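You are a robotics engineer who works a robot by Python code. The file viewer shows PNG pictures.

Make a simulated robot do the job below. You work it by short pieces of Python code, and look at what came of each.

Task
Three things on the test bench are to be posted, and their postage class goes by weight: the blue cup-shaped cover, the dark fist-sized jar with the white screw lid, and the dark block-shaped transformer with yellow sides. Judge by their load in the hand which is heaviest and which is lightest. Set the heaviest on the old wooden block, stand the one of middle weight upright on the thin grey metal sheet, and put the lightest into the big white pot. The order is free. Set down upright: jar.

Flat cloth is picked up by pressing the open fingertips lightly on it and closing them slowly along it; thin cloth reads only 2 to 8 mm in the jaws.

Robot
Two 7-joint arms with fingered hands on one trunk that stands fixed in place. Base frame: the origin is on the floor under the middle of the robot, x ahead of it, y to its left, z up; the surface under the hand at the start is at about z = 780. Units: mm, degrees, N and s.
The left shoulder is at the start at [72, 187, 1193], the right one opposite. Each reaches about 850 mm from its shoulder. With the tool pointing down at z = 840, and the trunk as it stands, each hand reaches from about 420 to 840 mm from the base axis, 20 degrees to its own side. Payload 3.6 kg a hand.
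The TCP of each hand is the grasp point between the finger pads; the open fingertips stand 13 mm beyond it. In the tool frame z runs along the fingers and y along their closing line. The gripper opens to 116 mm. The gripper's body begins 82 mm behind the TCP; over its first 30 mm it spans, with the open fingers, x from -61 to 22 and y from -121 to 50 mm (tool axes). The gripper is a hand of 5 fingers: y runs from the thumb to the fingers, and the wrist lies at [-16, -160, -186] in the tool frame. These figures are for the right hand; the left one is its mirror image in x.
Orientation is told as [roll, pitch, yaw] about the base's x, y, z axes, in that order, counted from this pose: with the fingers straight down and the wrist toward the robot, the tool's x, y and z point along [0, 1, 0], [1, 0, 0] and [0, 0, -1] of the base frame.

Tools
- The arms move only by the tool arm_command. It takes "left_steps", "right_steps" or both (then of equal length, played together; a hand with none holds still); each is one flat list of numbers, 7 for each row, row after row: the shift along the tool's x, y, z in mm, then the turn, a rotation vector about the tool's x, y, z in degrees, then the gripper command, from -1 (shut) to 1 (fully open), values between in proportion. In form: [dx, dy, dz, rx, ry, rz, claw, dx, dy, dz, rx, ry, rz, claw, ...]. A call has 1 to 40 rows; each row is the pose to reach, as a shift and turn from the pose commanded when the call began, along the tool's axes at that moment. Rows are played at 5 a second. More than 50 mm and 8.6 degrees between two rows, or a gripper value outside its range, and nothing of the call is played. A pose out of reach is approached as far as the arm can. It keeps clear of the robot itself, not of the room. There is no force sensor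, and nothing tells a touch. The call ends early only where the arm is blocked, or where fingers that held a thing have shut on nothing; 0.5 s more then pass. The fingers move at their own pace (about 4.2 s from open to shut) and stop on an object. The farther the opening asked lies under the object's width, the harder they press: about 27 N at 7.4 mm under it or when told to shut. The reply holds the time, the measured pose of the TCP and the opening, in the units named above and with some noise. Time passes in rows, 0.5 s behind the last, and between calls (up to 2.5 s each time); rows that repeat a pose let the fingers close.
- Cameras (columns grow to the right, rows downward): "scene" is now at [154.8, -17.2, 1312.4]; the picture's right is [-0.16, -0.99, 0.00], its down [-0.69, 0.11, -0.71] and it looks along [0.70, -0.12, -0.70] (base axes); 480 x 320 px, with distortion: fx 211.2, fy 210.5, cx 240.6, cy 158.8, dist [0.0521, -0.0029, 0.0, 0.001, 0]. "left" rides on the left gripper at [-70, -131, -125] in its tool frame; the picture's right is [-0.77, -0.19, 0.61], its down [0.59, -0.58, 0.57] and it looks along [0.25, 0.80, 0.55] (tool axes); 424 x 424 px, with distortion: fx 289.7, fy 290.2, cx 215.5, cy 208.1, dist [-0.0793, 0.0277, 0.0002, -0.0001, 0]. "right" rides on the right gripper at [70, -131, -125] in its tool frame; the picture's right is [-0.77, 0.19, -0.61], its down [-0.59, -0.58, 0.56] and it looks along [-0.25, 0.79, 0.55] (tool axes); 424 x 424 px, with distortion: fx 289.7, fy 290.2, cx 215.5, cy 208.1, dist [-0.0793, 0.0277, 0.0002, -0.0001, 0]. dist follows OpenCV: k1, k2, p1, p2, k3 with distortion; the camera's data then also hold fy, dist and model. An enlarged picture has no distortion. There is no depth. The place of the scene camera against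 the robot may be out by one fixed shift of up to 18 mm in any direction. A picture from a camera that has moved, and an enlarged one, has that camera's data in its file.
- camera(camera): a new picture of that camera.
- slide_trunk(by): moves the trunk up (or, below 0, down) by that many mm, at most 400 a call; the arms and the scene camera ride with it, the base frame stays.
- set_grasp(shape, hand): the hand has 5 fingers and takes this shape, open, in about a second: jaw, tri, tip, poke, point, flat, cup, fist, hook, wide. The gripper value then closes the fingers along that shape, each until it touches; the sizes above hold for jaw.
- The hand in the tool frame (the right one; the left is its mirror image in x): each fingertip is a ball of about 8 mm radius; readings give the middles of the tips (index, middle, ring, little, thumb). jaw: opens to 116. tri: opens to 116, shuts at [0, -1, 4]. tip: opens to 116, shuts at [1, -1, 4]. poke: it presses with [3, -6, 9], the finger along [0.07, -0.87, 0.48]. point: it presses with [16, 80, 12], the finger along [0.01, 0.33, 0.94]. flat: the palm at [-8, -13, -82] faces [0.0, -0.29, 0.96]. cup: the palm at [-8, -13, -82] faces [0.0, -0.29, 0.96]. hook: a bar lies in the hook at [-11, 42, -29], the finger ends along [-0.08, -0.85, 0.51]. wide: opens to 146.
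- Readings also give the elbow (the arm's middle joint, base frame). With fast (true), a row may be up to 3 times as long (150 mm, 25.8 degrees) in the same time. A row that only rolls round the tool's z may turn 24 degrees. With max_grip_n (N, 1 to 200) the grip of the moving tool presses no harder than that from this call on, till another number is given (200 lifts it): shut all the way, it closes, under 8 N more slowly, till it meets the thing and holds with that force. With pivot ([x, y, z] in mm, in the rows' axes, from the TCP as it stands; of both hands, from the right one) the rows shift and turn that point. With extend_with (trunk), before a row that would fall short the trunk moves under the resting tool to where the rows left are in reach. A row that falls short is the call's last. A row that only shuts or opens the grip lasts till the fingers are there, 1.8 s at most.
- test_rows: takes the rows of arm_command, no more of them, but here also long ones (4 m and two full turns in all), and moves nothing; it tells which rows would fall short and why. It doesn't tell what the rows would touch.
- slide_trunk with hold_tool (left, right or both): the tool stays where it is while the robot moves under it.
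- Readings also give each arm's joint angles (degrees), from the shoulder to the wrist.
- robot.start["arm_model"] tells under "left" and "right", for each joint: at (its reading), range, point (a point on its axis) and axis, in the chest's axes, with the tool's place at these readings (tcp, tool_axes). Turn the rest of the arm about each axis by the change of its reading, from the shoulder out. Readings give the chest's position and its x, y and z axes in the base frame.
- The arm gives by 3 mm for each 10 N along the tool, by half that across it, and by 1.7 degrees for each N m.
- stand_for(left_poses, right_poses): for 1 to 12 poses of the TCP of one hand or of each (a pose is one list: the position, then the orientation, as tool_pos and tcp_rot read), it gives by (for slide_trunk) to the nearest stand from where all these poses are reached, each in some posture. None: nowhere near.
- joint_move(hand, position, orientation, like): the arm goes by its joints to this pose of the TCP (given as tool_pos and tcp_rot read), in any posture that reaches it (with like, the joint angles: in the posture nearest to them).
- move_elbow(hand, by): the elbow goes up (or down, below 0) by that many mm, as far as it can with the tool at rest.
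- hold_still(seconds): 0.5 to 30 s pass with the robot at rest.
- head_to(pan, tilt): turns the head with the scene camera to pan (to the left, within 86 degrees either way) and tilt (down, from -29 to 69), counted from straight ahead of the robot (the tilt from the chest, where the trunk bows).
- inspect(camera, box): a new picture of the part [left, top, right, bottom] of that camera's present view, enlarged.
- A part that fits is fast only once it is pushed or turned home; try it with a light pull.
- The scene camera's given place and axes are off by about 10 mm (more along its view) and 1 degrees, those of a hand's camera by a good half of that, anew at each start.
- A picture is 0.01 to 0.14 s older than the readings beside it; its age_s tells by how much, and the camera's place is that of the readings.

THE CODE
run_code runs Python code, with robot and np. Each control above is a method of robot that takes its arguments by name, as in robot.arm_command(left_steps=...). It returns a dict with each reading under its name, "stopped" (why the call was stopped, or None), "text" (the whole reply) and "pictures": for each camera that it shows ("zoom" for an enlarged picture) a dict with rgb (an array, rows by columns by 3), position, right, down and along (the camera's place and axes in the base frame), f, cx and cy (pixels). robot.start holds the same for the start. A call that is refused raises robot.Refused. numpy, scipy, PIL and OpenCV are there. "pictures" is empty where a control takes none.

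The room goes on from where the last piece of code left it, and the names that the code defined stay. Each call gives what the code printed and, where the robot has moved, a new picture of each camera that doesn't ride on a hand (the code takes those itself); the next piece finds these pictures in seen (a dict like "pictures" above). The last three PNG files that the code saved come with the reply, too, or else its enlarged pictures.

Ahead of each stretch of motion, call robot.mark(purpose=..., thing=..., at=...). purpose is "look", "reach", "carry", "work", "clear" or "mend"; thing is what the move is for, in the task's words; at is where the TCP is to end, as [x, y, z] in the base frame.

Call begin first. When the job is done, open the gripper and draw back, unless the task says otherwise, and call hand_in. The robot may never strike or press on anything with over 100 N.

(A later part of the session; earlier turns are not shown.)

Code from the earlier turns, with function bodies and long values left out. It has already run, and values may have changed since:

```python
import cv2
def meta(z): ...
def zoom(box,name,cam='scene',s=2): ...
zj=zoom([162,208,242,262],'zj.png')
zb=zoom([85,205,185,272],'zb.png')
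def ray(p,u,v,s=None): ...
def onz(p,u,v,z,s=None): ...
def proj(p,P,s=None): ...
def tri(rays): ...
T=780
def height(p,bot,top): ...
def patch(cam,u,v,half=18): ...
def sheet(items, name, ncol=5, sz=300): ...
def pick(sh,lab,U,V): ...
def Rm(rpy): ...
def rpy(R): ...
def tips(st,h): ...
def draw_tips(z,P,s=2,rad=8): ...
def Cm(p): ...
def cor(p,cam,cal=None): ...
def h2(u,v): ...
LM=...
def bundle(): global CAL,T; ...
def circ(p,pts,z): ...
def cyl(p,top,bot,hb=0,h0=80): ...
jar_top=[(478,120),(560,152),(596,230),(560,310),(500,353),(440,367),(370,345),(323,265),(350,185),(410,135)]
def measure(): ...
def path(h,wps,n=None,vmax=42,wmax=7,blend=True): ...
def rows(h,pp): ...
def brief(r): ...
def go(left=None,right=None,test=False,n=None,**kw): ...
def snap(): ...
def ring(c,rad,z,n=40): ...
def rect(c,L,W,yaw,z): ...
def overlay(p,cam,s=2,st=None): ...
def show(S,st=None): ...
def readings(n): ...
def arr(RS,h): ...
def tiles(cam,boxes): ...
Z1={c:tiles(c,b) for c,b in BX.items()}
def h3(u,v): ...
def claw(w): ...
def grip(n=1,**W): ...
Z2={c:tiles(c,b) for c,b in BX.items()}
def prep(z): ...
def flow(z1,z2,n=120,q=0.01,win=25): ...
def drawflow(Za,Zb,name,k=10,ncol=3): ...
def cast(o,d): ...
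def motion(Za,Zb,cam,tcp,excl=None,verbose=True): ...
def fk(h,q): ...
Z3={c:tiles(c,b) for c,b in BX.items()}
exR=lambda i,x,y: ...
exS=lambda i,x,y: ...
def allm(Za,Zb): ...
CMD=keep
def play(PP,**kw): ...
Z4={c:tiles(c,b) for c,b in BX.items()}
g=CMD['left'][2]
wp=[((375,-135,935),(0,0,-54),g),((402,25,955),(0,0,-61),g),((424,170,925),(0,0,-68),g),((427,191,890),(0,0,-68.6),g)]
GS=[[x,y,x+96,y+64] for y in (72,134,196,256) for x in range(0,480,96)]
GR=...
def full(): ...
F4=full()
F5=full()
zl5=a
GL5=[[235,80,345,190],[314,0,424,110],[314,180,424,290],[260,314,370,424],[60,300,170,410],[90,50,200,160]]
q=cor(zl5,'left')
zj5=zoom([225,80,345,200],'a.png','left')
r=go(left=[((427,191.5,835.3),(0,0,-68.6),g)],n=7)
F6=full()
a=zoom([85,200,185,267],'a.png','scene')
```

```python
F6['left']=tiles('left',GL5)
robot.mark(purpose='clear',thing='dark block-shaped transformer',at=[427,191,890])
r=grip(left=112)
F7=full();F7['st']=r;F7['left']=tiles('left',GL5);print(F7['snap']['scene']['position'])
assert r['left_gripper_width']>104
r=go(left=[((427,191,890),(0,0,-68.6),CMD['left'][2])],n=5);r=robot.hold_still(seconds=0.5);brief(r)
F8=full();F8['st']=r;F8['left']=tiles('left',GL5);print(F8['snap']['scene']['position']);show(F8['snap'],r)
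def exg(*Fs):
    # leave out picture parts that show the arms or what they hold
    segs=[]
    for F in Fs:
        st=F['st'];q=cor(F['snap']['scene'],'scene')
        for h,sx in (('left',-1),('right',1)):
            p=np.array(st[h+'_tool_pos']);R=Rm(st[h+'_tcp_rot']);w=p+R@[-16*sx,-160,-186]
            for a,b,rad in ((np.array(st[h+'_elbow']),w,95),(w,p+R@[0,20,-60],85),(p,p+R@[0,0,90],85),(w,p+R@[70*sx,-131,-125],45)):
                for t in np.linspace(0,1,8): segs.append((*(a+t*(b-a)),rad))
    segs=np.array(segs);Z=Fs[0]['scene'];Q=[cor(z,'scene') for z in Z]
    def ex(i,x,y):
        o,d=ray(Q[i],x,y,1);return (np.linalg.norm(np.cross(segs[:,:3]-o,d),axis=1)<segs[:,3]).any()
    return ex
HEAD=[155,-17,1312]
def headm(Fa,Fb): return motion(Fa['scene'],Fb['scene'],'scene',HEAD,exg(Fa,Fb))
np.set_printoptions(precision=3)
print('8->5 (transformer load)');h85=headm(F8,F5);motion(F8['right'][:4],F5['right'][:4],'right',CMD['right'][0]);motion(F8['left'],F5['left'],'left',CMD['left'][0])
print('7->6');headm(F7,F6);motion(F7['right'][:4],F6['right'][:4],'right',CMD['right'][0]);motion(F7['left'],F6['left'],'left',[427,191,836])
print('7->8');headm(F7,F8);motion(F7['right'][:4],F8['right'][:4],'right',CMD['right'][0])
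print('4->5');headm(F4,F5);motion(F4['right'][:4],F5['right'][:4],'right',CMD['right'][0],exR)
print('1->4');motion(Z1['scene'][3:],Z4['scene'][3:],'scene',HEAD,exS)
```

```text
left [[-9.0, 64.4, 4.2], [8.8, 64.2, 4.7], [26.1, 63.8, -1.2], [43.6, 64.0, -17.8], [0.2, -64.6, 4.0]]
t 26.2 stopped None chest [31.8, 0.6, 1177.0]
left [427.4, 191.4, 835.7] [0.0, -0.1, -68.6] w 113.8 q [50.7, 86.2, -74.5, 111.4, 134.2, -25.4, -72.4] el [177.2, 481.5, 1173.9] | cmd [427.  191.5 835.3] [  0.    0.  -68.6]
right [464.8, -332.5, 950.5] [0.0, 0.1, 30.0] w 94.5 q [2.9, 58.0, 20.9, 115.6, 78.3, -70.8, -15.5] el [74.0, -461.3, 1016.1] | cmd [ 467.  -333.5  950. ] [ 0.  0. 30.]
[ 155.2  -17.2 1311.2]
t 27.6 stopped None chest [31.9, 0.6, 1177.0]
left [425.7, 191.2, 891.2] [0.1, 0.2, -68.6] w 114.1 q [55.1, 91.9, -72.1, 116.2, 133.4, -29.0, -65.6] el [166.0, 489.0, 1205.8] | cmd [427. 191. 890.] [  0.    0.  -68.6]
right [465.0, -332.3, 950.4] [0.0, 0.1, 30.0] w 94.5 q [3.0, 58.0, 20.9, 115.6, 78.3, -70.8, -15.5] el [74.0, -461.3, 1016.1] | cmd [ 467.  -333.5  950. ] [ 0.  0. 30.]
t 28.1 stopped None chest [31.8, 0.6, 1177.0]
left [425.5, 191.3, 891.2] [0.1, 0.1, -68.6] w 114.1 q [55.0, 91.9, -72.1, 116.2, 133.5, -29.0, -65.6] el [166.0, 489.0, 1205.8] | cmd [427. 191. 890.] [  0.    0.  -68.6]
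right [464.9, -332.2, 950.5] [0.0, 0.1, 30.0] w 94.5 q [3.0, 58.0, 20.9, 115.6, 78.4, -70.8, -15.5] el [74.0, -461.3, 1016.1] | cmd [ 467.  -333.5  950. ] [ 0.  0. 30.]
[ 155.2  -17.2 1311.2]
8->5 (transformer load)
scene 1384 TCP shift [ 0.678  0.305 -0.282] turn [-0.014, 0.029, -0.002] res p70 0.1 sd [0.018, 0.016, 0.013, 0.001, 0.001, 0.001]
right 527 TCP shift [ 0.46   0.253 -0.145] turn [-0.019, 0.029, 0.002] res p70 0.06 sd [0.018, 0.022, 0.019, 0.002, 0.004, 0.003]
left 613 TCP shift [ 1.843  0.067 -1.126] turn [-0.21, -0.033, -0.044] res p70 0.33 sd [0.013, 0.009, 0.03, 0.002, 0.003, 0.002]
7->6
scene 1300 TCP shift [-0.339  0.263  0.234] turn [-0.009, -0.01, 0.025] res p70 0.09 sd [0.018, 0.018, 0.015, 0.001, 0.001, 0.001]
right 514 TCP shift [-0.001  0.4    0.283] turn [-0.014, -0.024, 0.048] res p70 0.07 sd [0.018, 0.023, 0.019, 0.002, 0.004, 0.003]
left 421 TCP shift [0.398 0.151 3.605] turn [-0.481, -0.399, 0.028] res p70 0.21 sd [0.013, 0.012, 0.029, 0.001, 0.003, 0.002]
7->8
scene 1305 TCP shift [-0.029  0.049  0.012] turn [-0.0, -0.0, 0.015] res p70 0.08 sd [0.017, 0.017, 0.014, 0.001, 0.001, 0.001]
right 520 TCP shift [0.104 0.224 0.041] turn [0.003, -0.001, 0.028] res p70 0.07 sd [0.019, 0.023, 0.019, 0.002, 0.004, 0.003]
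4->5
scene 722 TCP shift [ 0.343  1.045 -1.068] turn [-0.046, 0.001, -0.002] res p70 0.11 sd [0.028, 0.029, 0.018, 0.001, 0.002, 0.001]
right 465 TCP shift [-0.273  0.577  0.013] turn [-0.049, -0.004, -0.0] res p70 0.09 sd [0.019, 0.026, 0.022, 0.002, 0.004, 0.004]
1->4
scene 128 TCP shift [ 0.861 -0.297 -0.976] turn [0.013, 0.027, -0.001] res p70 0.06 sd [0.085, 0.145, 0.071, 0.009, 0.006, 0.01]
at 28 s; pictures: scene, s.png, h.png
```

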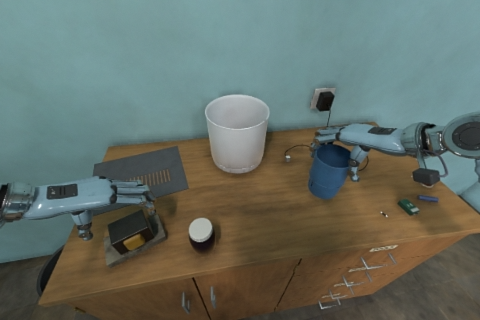

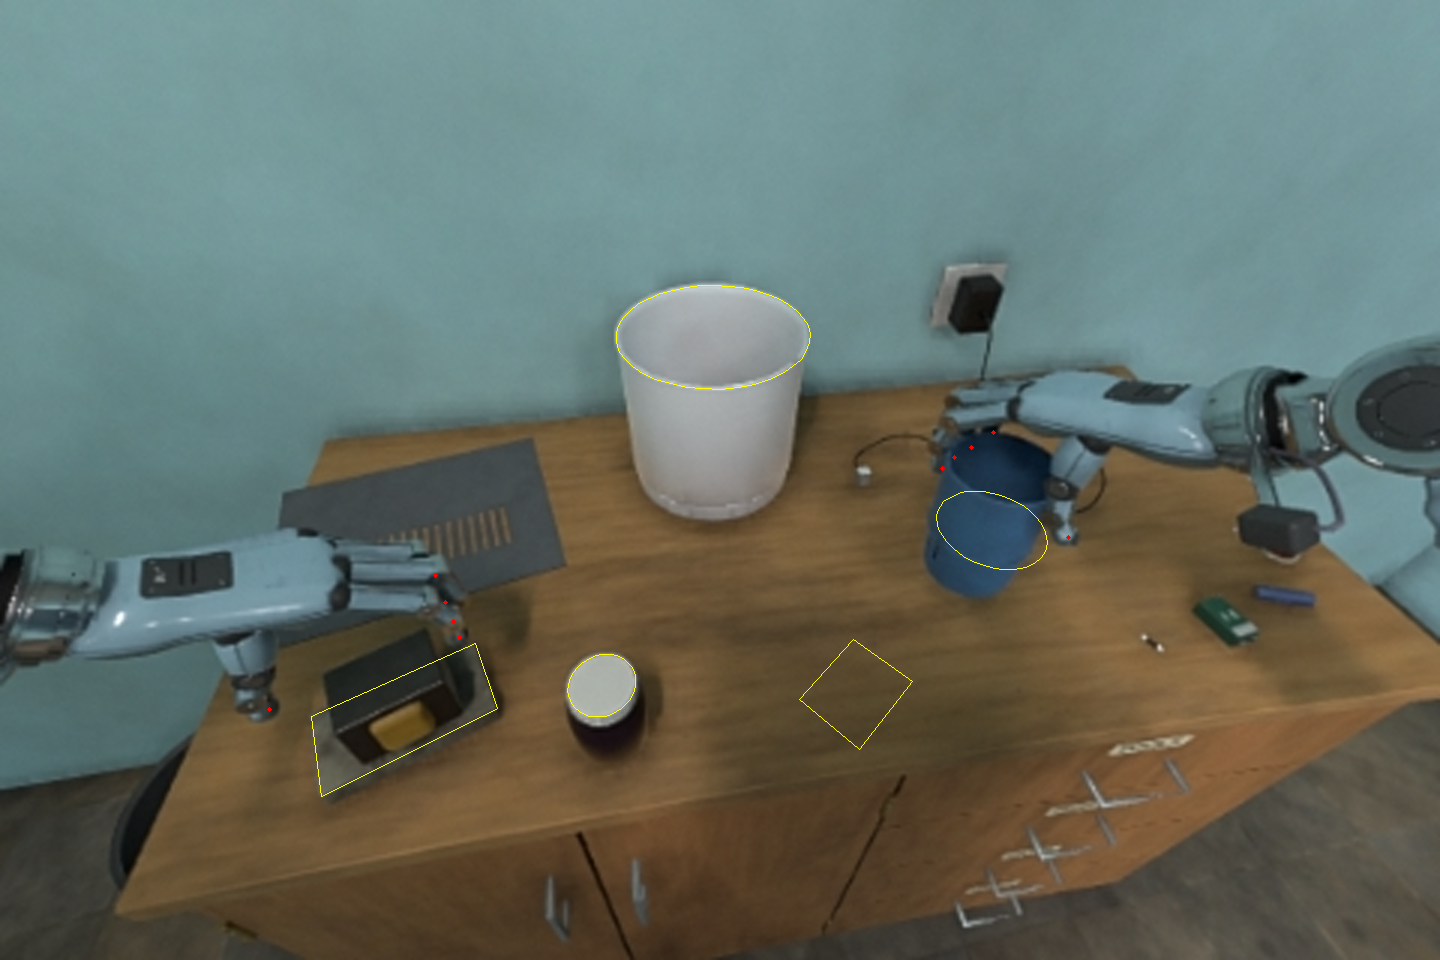

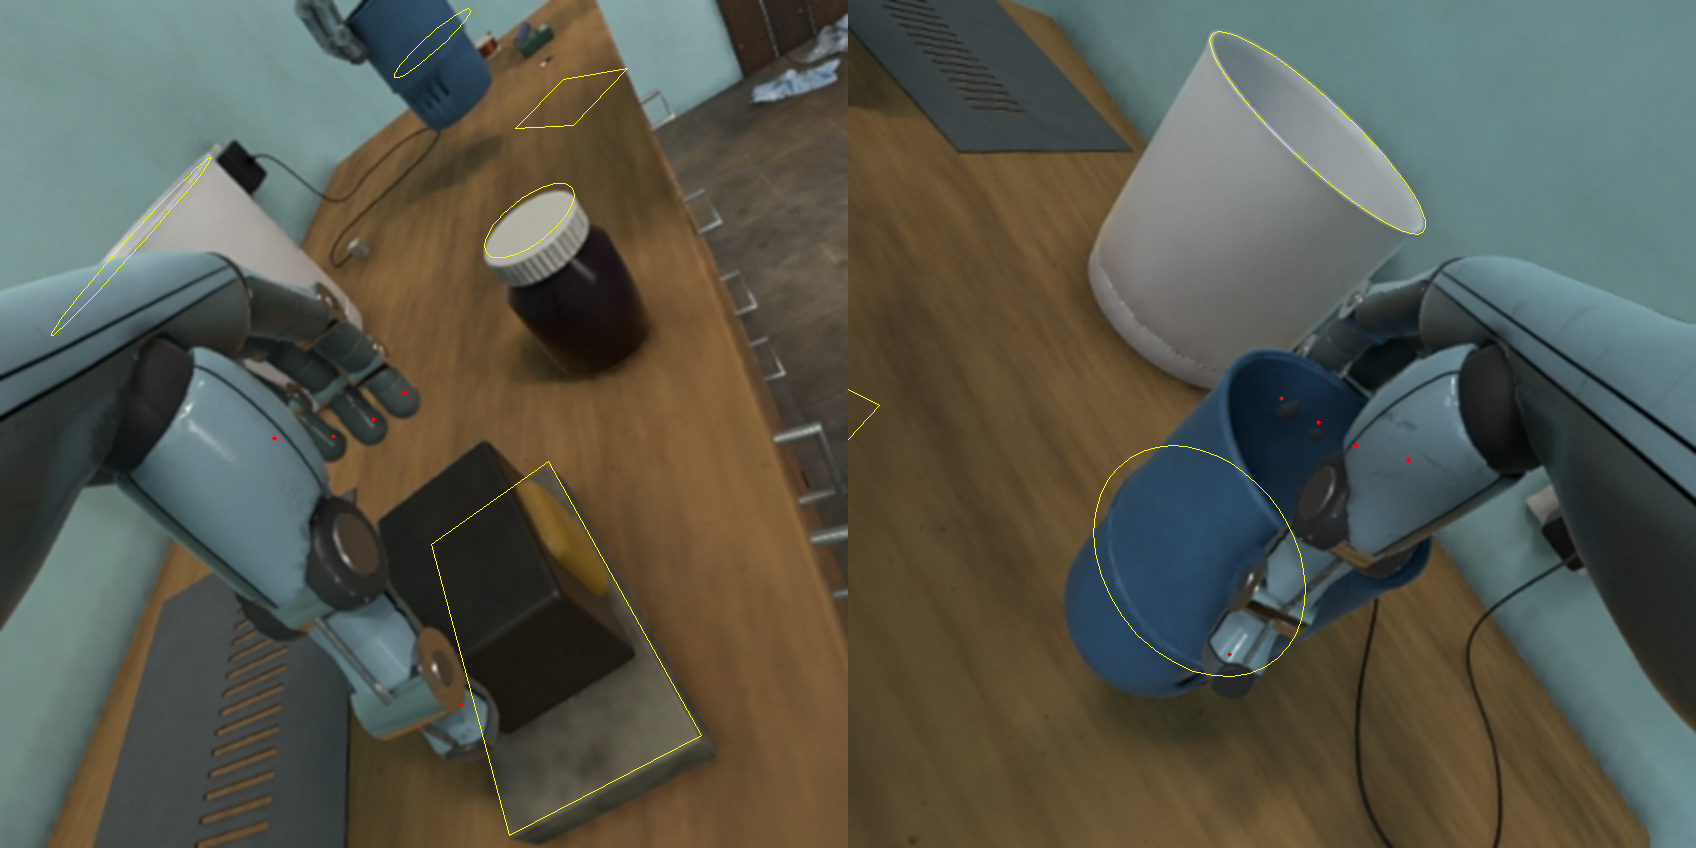

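```python
jl=[(395,113),(300,140),(200,215),(135,300),(128,350),(170,378),(260,357),(350,295),(425,205),(442,150)]
jb=[(410,752),(470,760),(560,740),(640,685),(700,605),(711,560)]
for z in (866,868,870,872): print(z,circ(cor(zj,'scene'),jar_top,z),circ(cor(zj5,'left'),jl,z))
print(cyl(cor(zj5,'left'),jl,jb,3))
c=np.array([390.5,20.])
for uv in [(553,255),(197,490),(490,235),(710,540)]:
    o,d=ray(cor(zj5,'left'),*uv);t=(c-o[:2])@d[:2]/(d[:2]@d[:2]);X=o+t*d;print(uv,X[2],np.linalg.norm(X[:2]-c))
wp=[((418,150,912),(0,0,-66),claw(108)),((396,45,915),(0,0,-57),claw(98)),((390.5,19.5,900),(0,0,-55),claw(96))]
go(left=wp+[((390.5,19.5,835),(0,0,-55),claw(96))],test=True)
```

```text
866 (array([392.877,  19.659,  26.485]), np.float64(0.6195104980862638)) (array([392.137,  19.416,  26.506]), np.float64(0.43529165900528))
868 (array([391.769,  19.44 ,  26.372]), np.float64(0.6168777170791593)) (array([391.02 ,  23.349,  26.121]), np.float64(0.42896710152353634))
870 (array([390.662,  19.222,  26.26 ]), np.float64(0.6142449339176999)) (array([389.902,  27.281,  25.735]), np.float64(0.42264254427144365))
872 (array([389.554,  19.003,  26.147]), np.float64(0.6116121501541976)) (array([388.785,  31.213,  25.35 ]), np.float64(0.41631798754719185))
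(array([390.922,  24.238,  86.411,  26.036,  30.451]), np.float64(0.4583617823487991))
(553, 255) 839.2725729933775 30.075322248341994
(197, 490) 843.0295703781794 32.204060580774204
(490, 235) 847.6946401441777 24.105267660516112
(710, 540) 776.8530016645184 28.614041960099787
10 {'left': np.float64(31.7)} every row is in reach
left fingertips at the last pose, as now bent (base frame): [[420.0, -38.0, 831.0], [435.0, -28.0, 831.0], [450.0, -17.0, 837.0], [464.0, -8.0, 854.0], [354.0, 73.0, 832.0]]
at 28 s; pictures: scene
```

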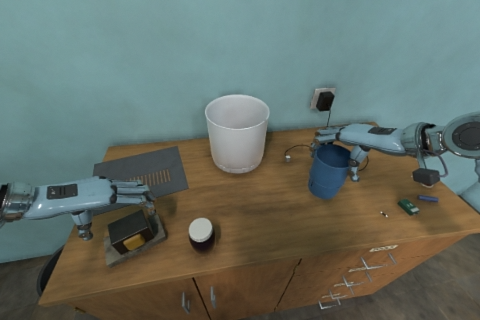

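```python
MODEL={'jar':ring((391.7,20),26.4,867),'jarb':ring((391.7,20),31,785),'pot':ring((719,-119),102.4,978.3)}
wp[-1]=((391.3,19.8,900),(0,0,-55),claw(96))
robot.mark(purpose='reach',thing='dark jar with the white screw lid',at=[391.3,19.8,835])
r=go(left=wp);r=robot.hold_still(seconds=0.5)
GL9=[[235,0,345,110],[314,0,424,110],[314,180,424,290],[314,314,424,424],[0,300,110,410],[90,20,200,130]]
F9=full();F9['st']=r;F9['left']=tiles('left',GL9);print(F9['snap']['scene']['position']);show(F9['snap'],r)
x=tiles('scene',GS[7:8])[0];print('repeat picture differs by',np.abs(x['rgb'].astype(int)-F9['scene'][7]['rgb']).mean())
```

```text
t 30.3 stopped None chest [30.9, -1.3, 1176.3]
left [389.9, 19.6, 900.1] [0.0, 0.3, -54.8] w 97.0 q [61.9, 69.9, -73.8, 139.6, 37.3, -41.7, 46.7] el [258.4, 438.5, 1144.5] | cmd [391.3  19.8 900. ] [  0.   0. -55.]
right [465.1, -332.2, 950.6] [0.0, 0.1, 30.0] w 94.5 q [3.0, 57.9, 20.8, 115.5, 78.3, -70.8, -15.6] el [74.0, -461.3, 1016.1] | cmd [ 467.  -333.5  950. ] [ 0.  0. 30.]
[ 154.9  -17.3 1312. ]
repeat picture differs by 0.8368315972222222
at 31 s; pictures: scene, s.png, h.png
```

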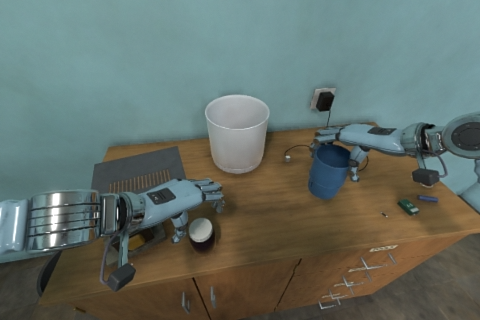

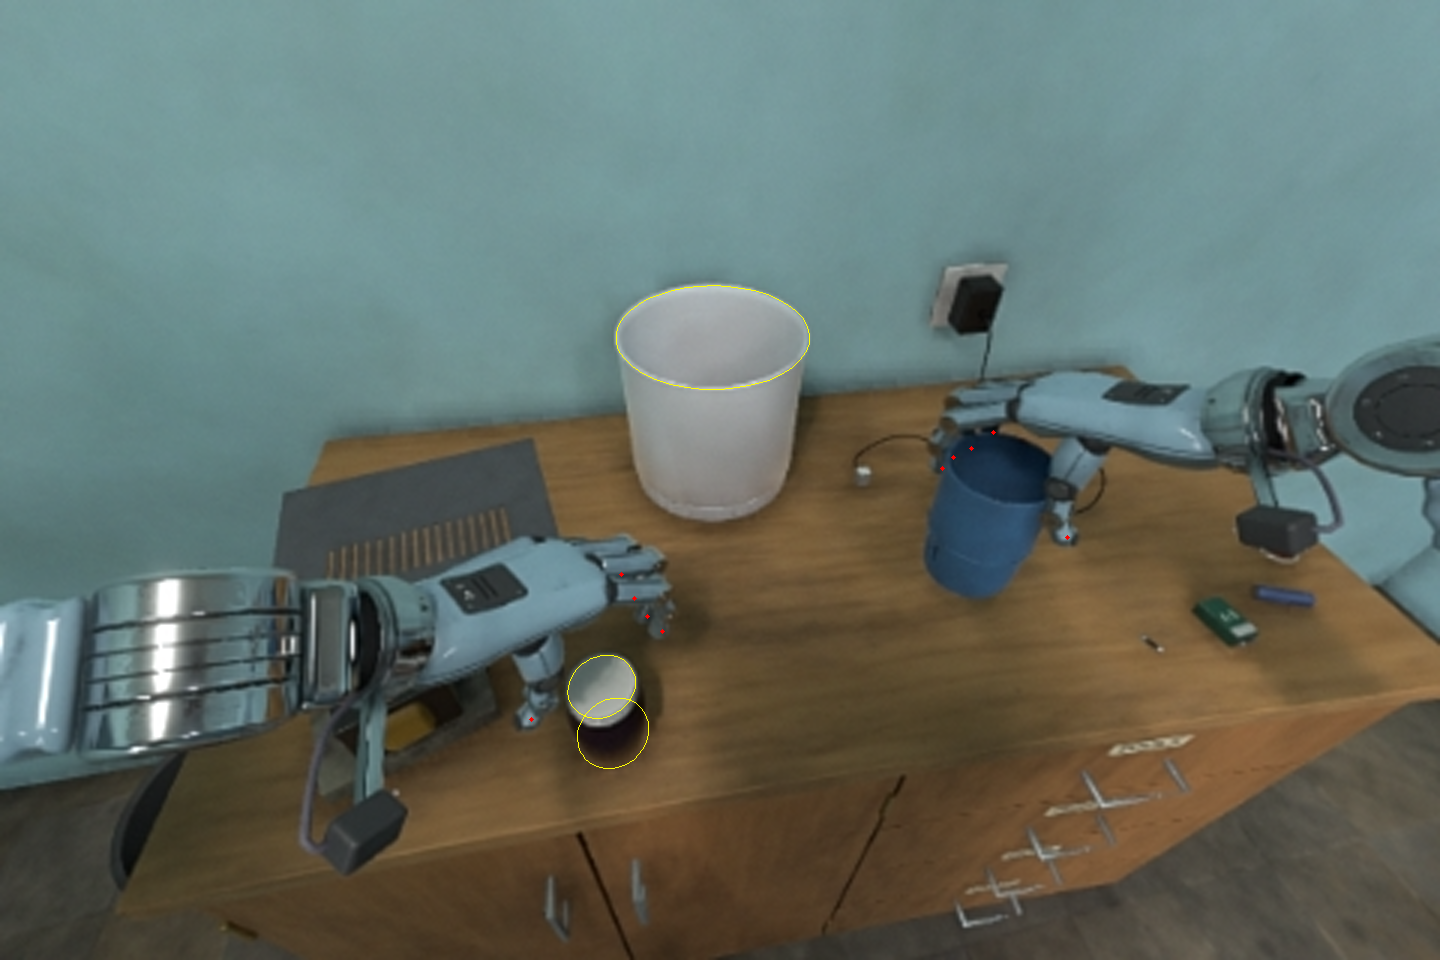

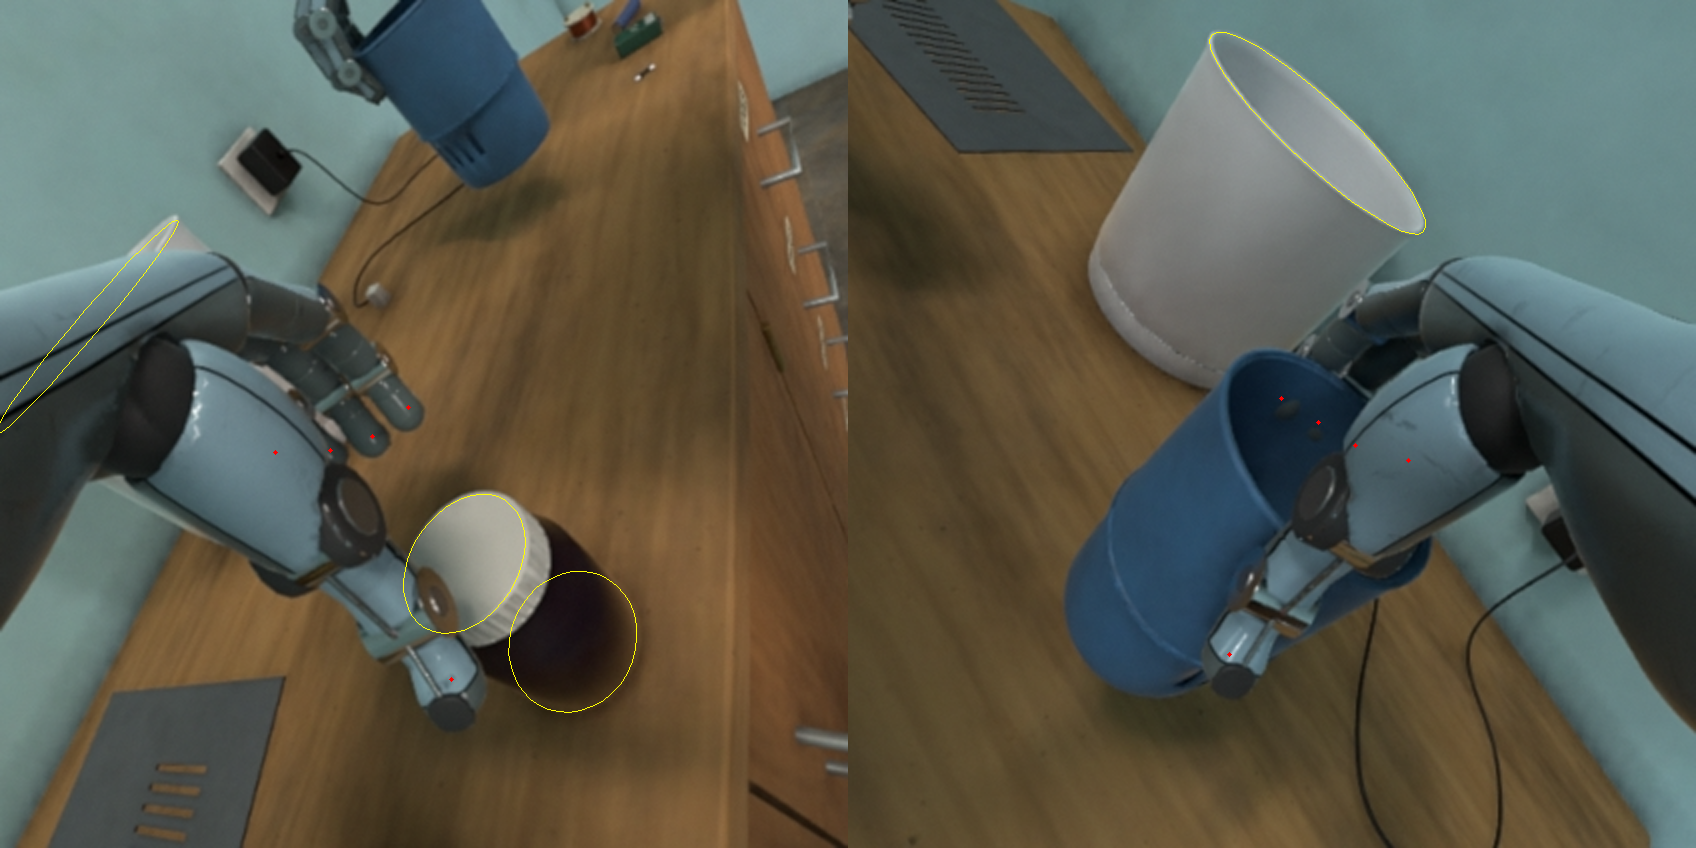

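```python
F9b=full();F9b['st']=r
r=go(left=[((391,19.8,836),(0,0,-55),claw(96))],n=6)
assert abs(r['left_tool_pos'][2]-836)<3
F10=full();F10['st']=r
r=grip(left=52)
S=snap();show(S,r);a=zoom([150,195,250,262],'a.png','scene');print(S['scene']['position'])
```

```text
t 32.4 stopped None chest [30.8, -1.3, 1176.3]
left [393.2, 20.5, 837.3] [0.1, 0.3, -54.8] w 97.0 q [52.9, 65.0, -75.6, 133.0, 27.2, -38.2, 45.3] el [246.6, 431.8, 1099.1] | cmd [391.   19.8 836. ] [  0.   0. -55.]
right [465.0, -332.3, 950.5] [0.0, 0.1, 30.0] w 94.5 q [2.9, 57.9, 20.8, 115.5, 78.3, -70.8, -15.6] el [74.0, -461.3, 1016.1] | cmd [ 467.  -333.5  950. ] [ 0.  0. 30.]
left [[-9.3, 41.3, 4.7], [9.6, 41.3, 4.1], [27.1, 35.1, -0.1], [42.8, 37.7, -16.8], [1.0, -34.9, 6.5]]
t 33.8 stopped None chest [30.8, -1.3, 1176.3]
left [392.8, 20.6, 837.2] [0.0, 0.2, -54.8] w 62.9 q [52.7, 65.1, -75.5, 133.1, 27.1, -38.2, 45.4] el [246.0, 430.3, 1097.6] | cmd [391.   19.8 836. ] [  0.   0. -55.]
right [465.0, -332.3, 950.5] [0.0, 0.1, 30.0] w 94.5 q [2.9, 57.9, 20.8, 115.5, 78.3, -70.8, -15.6] el [74.0, -461.3, 1016.1] | cmd [ 467.  -333.5  950. ] [ 0.  0. 30.]
[ 154.9  -17.3 1312. ]
at 34 s; pictures: scene, s.png, h.png, a.png
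```

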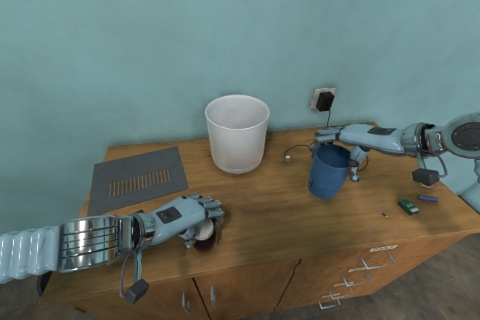

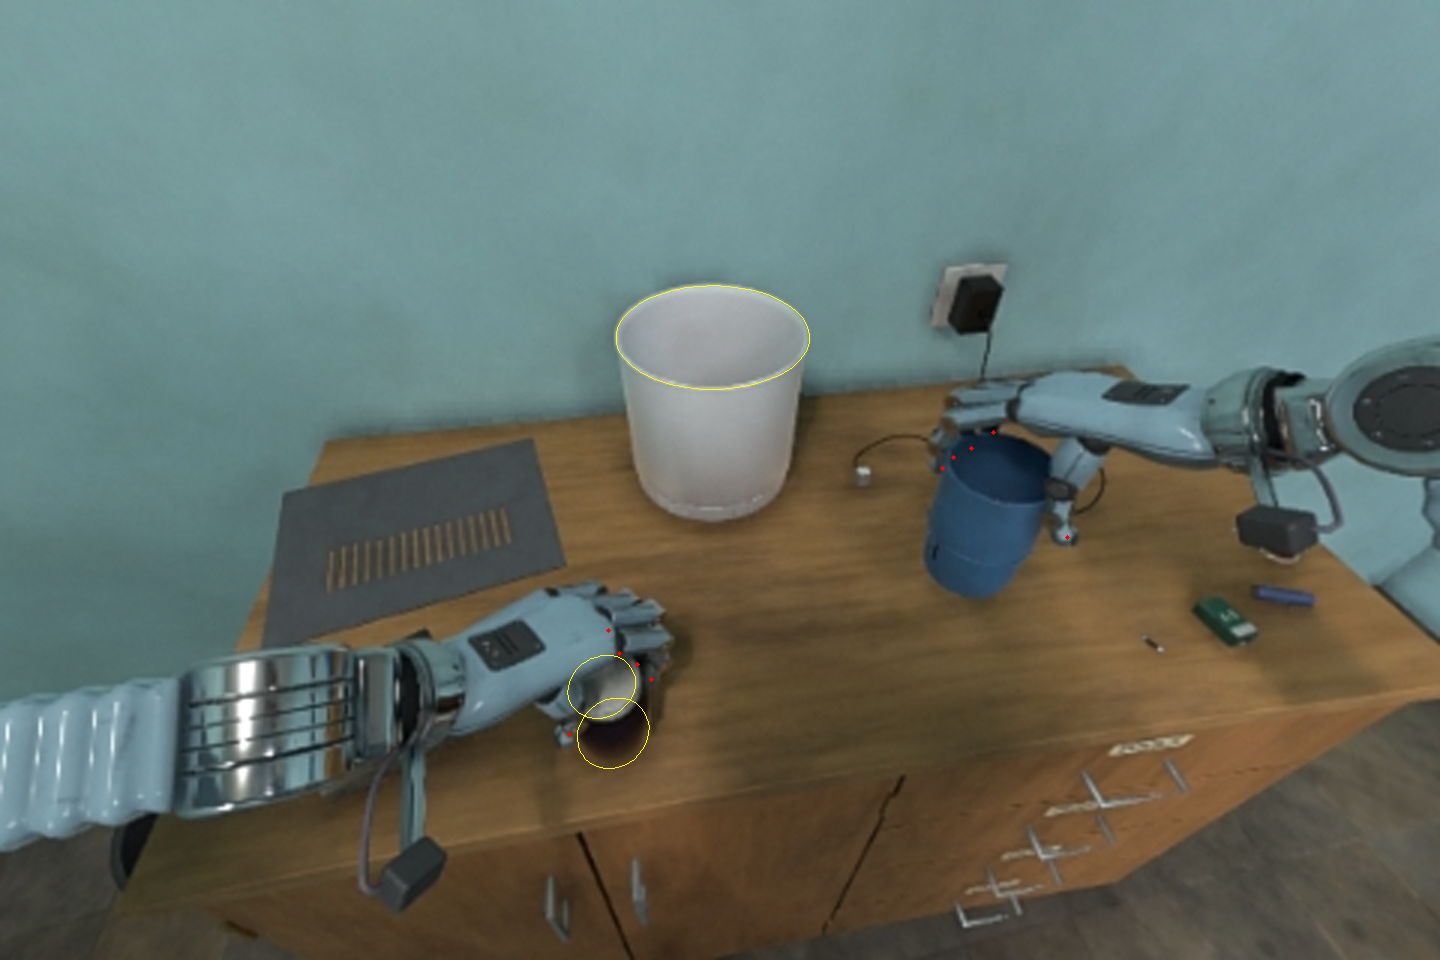

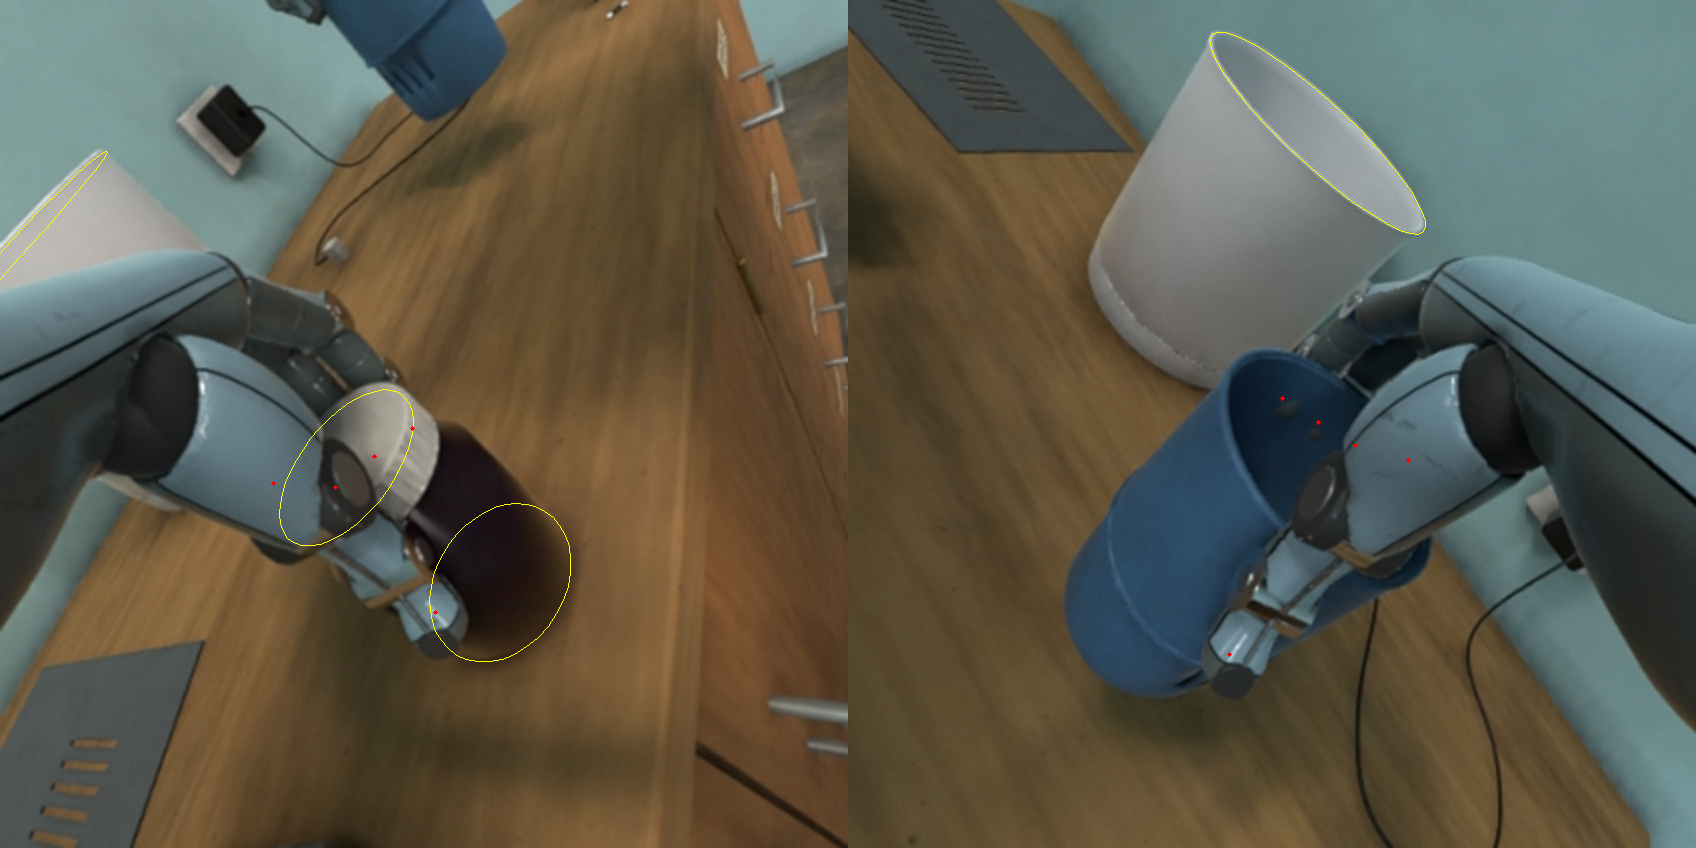

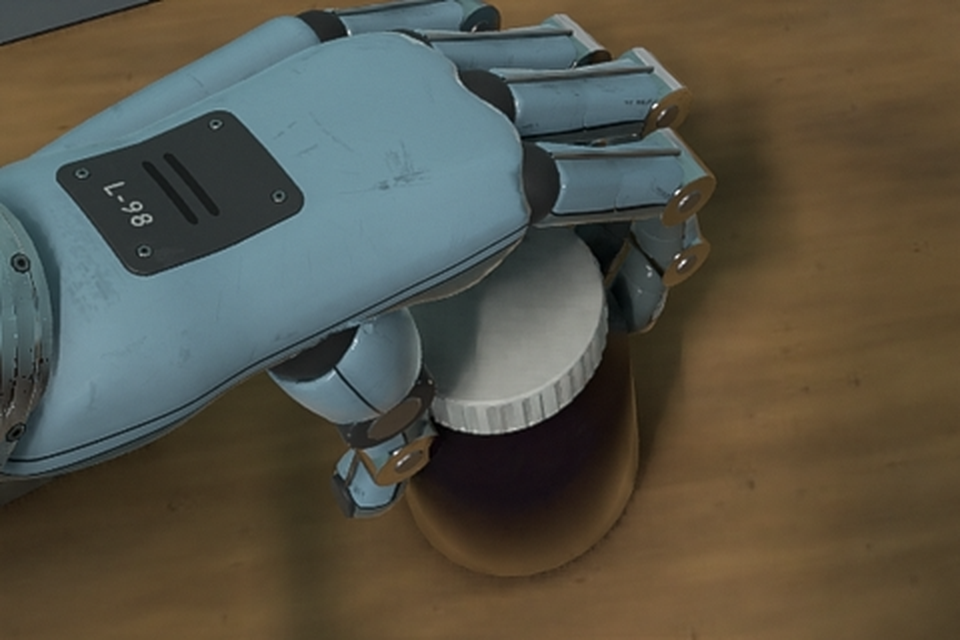

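```python
robot.mark(purpose='carry',thing='dark jar with the white screw lid: lift to judge its load',at=[391.3,19.8,900])
g=CMD['left'][2]
r=go(left=[((391.3,19.8,900),(0,0,-55),g)],n=7);r=robot.hold_still(seconds=1.0);brief(r)
F11=full();F11['st']=r;F11['left']=tiles('left',GL9);F11b=full();F11b['st']=r;print(F11['snap']['scene']['position']);show(F11['snap'],r)
print('9->11 (jar load)');headm(F9,F11);headm(F9b,F11b);headm(F10,F11);motion(F9['right'][:4],F11['right'][:4],'right',CMD['right'][0]);motion(F9['left'][1:],F11['left'][1:],'left',CMD['left'][0])
print('9->10 (no load)');headm(F9,F10)
```

```text
t 35.5 stopped None chest [30.9, -1.3, 1176.3]
left [390.1, 19.4, 899.8] [0.1, 0.3, -54.8] w 62.1 q [60.9, 69.9, -72.5, 139.5, 38.0, -41.9, 45.6] el [253.2, 438.9, 1142.7] | cmd [391.3  19.8 900. ] [  0.   0. -55.]
right [465.0, -332.3, 950.5] [0.0, 0.1, 30.0] w 94.5 q [2.9, 57.9, 20.8, 115.5, 78.3, -70.8, -15.6] el [74.0, -461.3, 1016.1] | cmd [ 467.  -333.5  950. ] [ 0.  0. 30.]
t 36.5 stopped None chest [30.9, -1.3, 1176.3]
left [390.1, 19.4, 899.4] [0.0, 0.3, -54.8] w 62.1 q [60.9, 69.9, -72.6, 139.4, 38.0, -41.9, 45.6] el [253.2, 438.9, 1142.7] | cmd [391.3  19.8 900. ] [  0.   0. -55.]
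right [465.0, -332.3, 950.5] [0.0, 0.1, 30.0] w 94.5 q [2.9, 57.9, 20.8, 115.5, 78.3, -70.8, -15.6] el [74.0, -461.3, 1016.1] | cmd [ 467.  -333.5  950. ] [ 0.  0. 30.]
[ 155.1  -17.3 1311.9]
9->11 (jar load)
scene 863 TCP shift [ 0.098  0.034 -0.034] turn [-0.002, 0.004, -0.005] res p70 0.07 sd [0.024, 0.022, 0.018, 0.001, 0.002, 0.001]
scene 851 TCP shift [ 0.105  0.02  -0.027] turn [-0.002, 0.004, -0.005] res p70 0.07 sd [0.024, 0.022, 0.019, 0.001, 0.002, 0.001]
scene 854 TCP shift [ 0.123  0.053 -0.044] turn [-0.003, 0.005, 0.001] res p70 0.07 sd [0.025, 0.024, 0.02, 0.001, 0.002, 0.001]
right 554 TCP shift [ 0.077  0.017 -0.008] turn [-0.006, 0.004, -0.002] res p70 0.05 sd [0.017, 0.019, 0.017, 0.002, 0.003, 0.003]
left 366 TCP shift [0.51  1.018 0.007] turn [0.006, 0.008, 0.002] res p70 0.2 sd [0.019, 0.018, 0.021, 0.002, 0.002, 0.002]
9->10 (no load)
scene 818 TCP shift [-0.027 -0.028  0.018] turn [0.001, -0.001, -0.005] res p70 0.07 sd [0.025, 0.024, 0.021, 0.001, 0.002, 0.001]
at 37 s; pictures: scene, s.png, h.png
```

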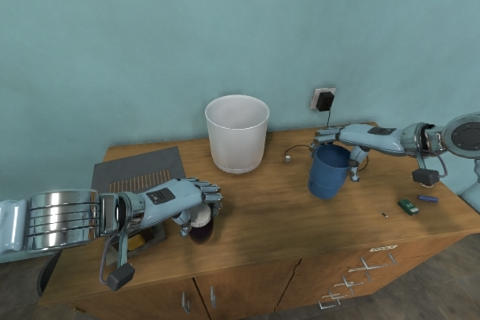

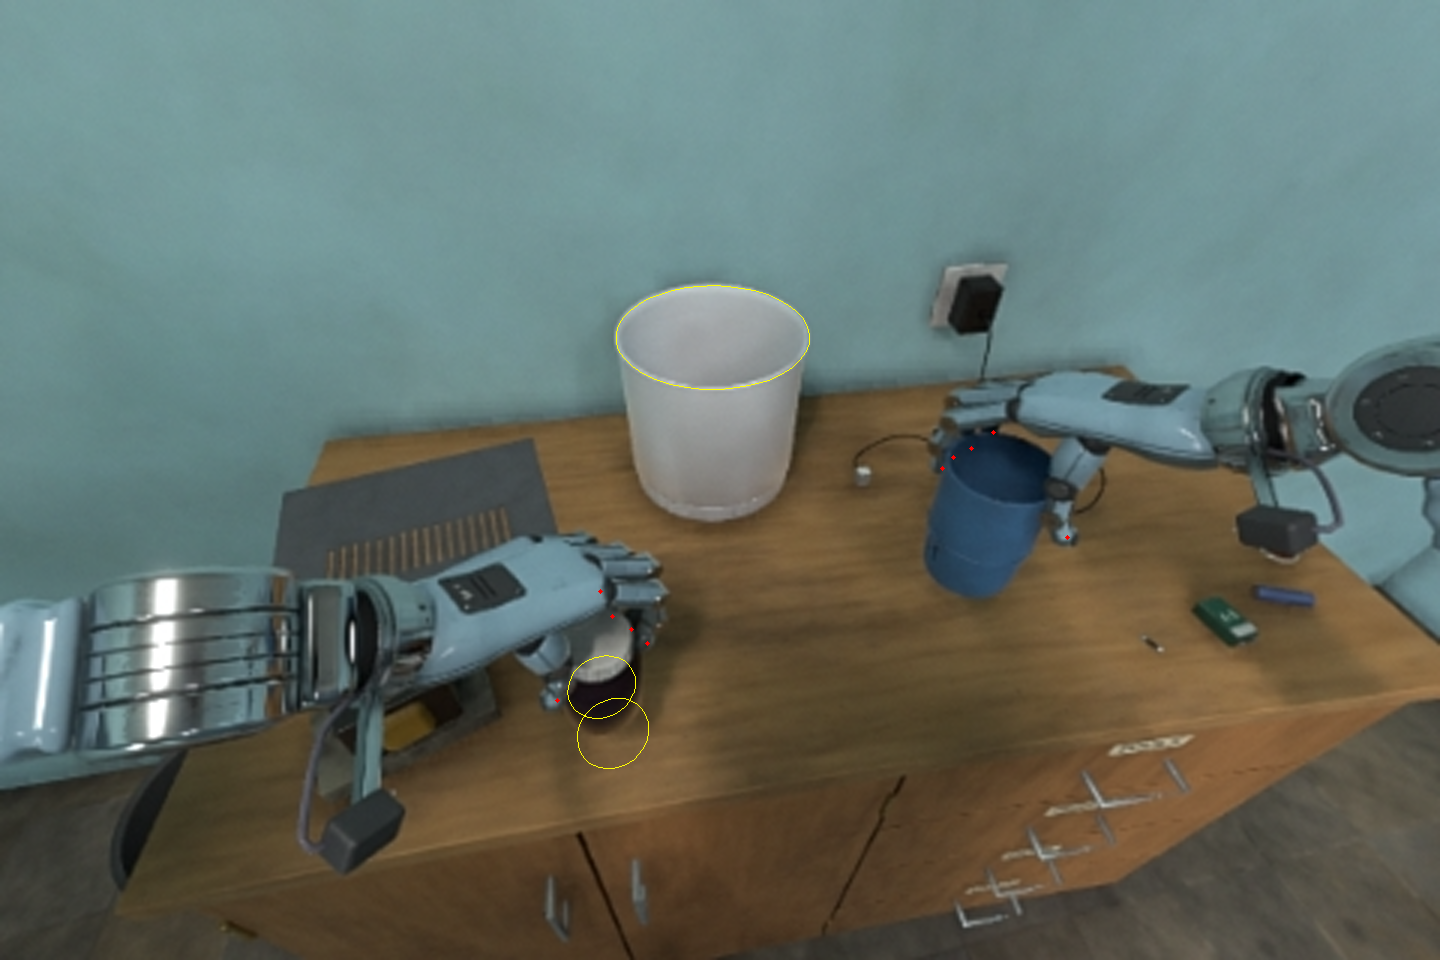

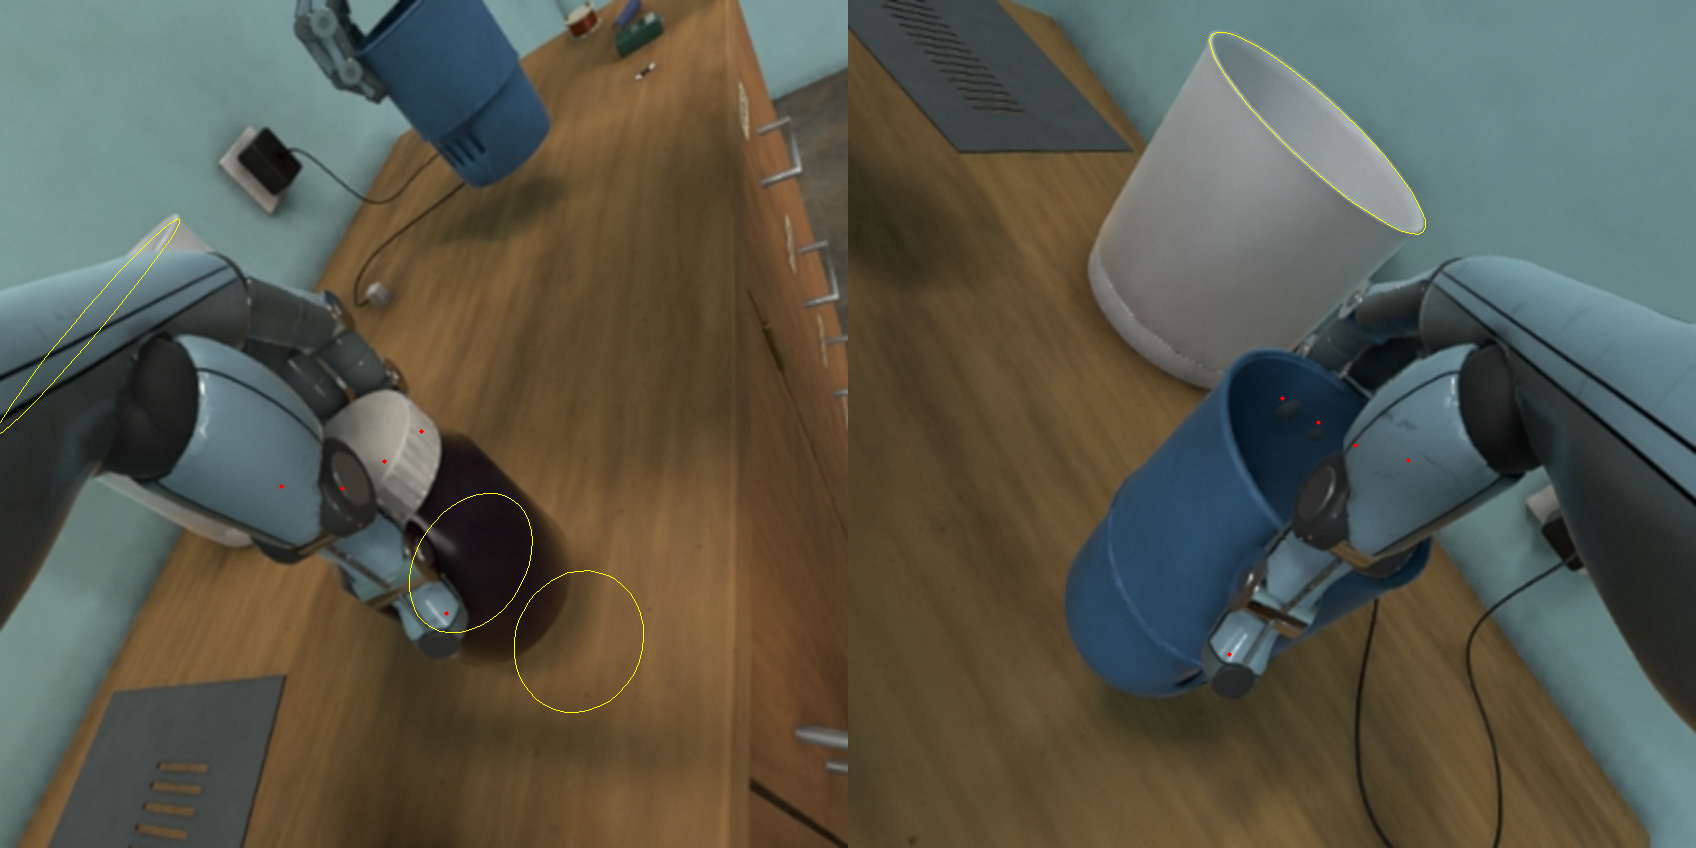

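```python
def castv(o,D):
    t=np.full(len(D),2500.)
    with np.errstate(all='ignore'):
        def upd(tt,ok):
            ok=ok&(tt>0)&(tt<t);t[ok]=tt[ok]
        tt=(T-o[2])/D[:,2];X=o+tt[:,None]*D;upd(tt,(X[:,0]>326)&(X[:,0]<845)&(X[:,1]>-765)&(X[:,1]<372))
        upd(-o[2]/D[:,2],np.ones(len(D),bool));upd((855-o[0])/D[:,0],np.ones(len(D),bool))
        tt=(345-o[0])/D[:,0];X=o+tt[:,None]*D;upd(tt,(X[:,2]<T)&(X[:,1]>-750)&(X[:,1]<360))
        c=o[:2]-[719,-119];a=(D[:,:2]**2).sum(1);b=D[:,:2]@c;Q=np.sqrt(b*b-a*(c@c-104**2))
        for tt in ((-b-Q)/a,(-b+Q)/a):
            z=o[2]+tt*D[:,2];upd(tt,(z>T)&(z<984))
    return t
def blocks(Za,Zb,cam,excl=None,B=20,x0=np.zeros(6)):
    """per-block shift (with its information matrix) and the Jacobian on a twist about the floor origin"""
    out=[]
    for i,(z1,z2) in enumerate(zip(Za,Zb)):
        q=cor(z1,cam);C=Cm(q);o=q['position']
        def pp(z):
            g=np.log(cv2.cvtColor(z['rgb'].astype(np.float32),cv2.COLOR_RGB2GRAY)+8);return cv2.GaussianBlur(g,(0,0),1.3)-cv2.GaussianBlur(g,(0,0),3.5)
        a,b=pp(z1),pp(z2);H,W=a.shape
        from scipy.ndimage import spline_filter,map_coordinates
        bs=spline_filter(b,3);gy,gx=np.gradient(a)
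        for y in range(8,H-B-7,B):
            for x in range(8,W-B-7,B):
                if excl and excl(i,x+B/2,y+B/2): continue
                A=a[y:y+B,x:x+B].ravel();G=np.c_[gx[y:y+B,x:x+B].ravel(),gy[y:y+B,x:x+B].ravel(),A,np.ones(B*B)].astype(float)
                if A.std()<0.0025: continue
                d=C@[(x+B/2-q['cx'])/q['f'],(y+B/2-q['cy'])/q['f'],1];t=castv(o,(d/np.linalg.norm(d))[None])[0]/np.linalg.norm(d);X=o+t*d;c=C.T@(X-o)
                Pj=q['f']/c[2]*np.array([[1,0,-c[0]/c[2]],[0,1,-c[1]/c[2]]])@C.T
                J=-Pj@np.c_[np.eye(3),np.cross(np.eye(3),X).T*np.pi/180]
                s=J@x0;s0=s.copy();yy,xx=np.mgrid[y:y+B,x:x+B];N=G.T@G;Ni=np.linalg.inv(N+1e-12*np.eye(4))
                for it in range(4):
                    e=map_coordinates(bs,[yy.ravel()+s[1],xx.ravel()+s[0]],order=3,prefilter=False)-A;k=Ni@G.T@e;s=s-k[:2]
                    if np.abs(s-s0).max()>3: break
                else:
                    sg=(e-G@k).std()
                    if sg>0.35*A.std(): continue
                    cov=Ni[:2,:2]*sg**2*20+np.eye(2)*0.03**2;w,V=np.linalg.eigh(cov);wn=np.linalg.eigvalsh(N[:2,:2]);L=np.diag([1/np.sqrt(w[0]),(wn[0]/wn[1]>0.12)/np.sqrt(w[1])])@V.T
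                    out.append((L@J,L@s,i))
    return out
def solve(Bk,Bas,fix=np.zeros(6),nb=60):
    J=np.array([b[0] for b in Bk]);y=np.array([b[1] for b in Bk])-J@fix;J=J@np.array(Bas,float).T
    def fit(J,y):
        w=np.ones(len(y))
        for it in range(12):
            x=np.linalg.lstsq((J*w[:,None,None]).reshape(-1,J.shape[2]),(y*w[:,None]).ravel(),rcond=None)[0];e=np.linalg.norm(y-J@x,axis=1);w=1/np.sqrt(1+(e/1.5)**2)
        return x
    rng=np.random.default_rng(0);bs=[fit(J[k],y[k]) for k in rng.integers(0,len(y),(nb,len(y)))]
    return fit(J,y),np.std(bs,0)
np.set_printoptions(precision=4)
I6=np.eye(6);BK={}
for nm,(a,b) in {'trafo':(F8,F5),'jar':(F9,F11),'jar b':(F9b,F11b),'4-5':(F4,F5),'9-8':(F9,F8),'9-10':(F9,F10)}.items():
    BK[nm]=blocks(a['scene'],b['scene'],'scene',exg(a,b));print(nm,len(BK[nm]),*solve(BK[nm],I6))
ex1=lambda i,x,y:(i==0 and (y>55 and x>45 or y>215)) or i==1 or (i==2 and not(x<110 and y<90 or x>400 and y>170)) or (i==3 and (x<270 or x<340 and y<110))
for nm,Zb in (('1-2',Z2),('1-3',Z3),('1-4',Z4)):
    BK[nm]=blocks(Z1['scene'],Zb['scene'],'scene',ex1);print(nm,len(BK[nm]),*solve(BK[nm],I6))
zjs=zoom([155,185,255,252],'a.png','scene');zjl=zoom([140,170,310,340],'b.png','left')
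```

```text
trafo 2225 [ 0.0303 -0.0218 -0.2141 -0.0142  0.0289 -0.0022] [0.0047 0.0035 0.0035 0.0002 0.0004 0.0002]
jar 1707 [ 0.0024 -0.0026 -0.0127 -0.0008  0.0045 -0.0042] [0.0046 0.0023 0.004  0.0002 0.0003 0.0003]
jar b 1725 [ 0.004  -0.0029 -0.0127 -0.0009  0.0044 -0.0043] [0.0029 0.0024 0.0026 0.0002 0.0002 0.0003]
4-5 1156 [ 0.315  -0.0398 -1.0824 -0.0457  0.0019 -0.0014] [0.0059 0.0056 0.0076 0.0006 0.0004 0.0004]
9-8 1619 [ 0.2487  0.0056 -0.7991 -0.007  -0.0016 -0.0048] [0.0057 0.0044 0.0066 0.0003 0.0004 0.0003]
9-10 1632 [-0.0021  0.006   0.0159  0.0011 -0.0002 -0.006 ] [0.0048 0.0027 0.0046 0.0003 0.0003 0.0004]
1-2 235 [ 0.1845  0.0024 -0.8418  0.0152  0.0296  0.0018] [0.0275 0.0288 0.0198 0.002  0.0017 0.0025]
1-3 233 [ 0.1751 -0.0094 -0.8355  0.0141  0.0303  0.0016] [0.0304 0.0363 0.0222 0.0019 0.0018 0.0029]
1-4 227 [ 0.1944 -0.0067 -0.8851  0.0152  0.0291  0.0033] [0.0246 0.0315 0.017  0.0021 0.0013 0.0024]
at 37 s; pictures: a.png, b.png
```

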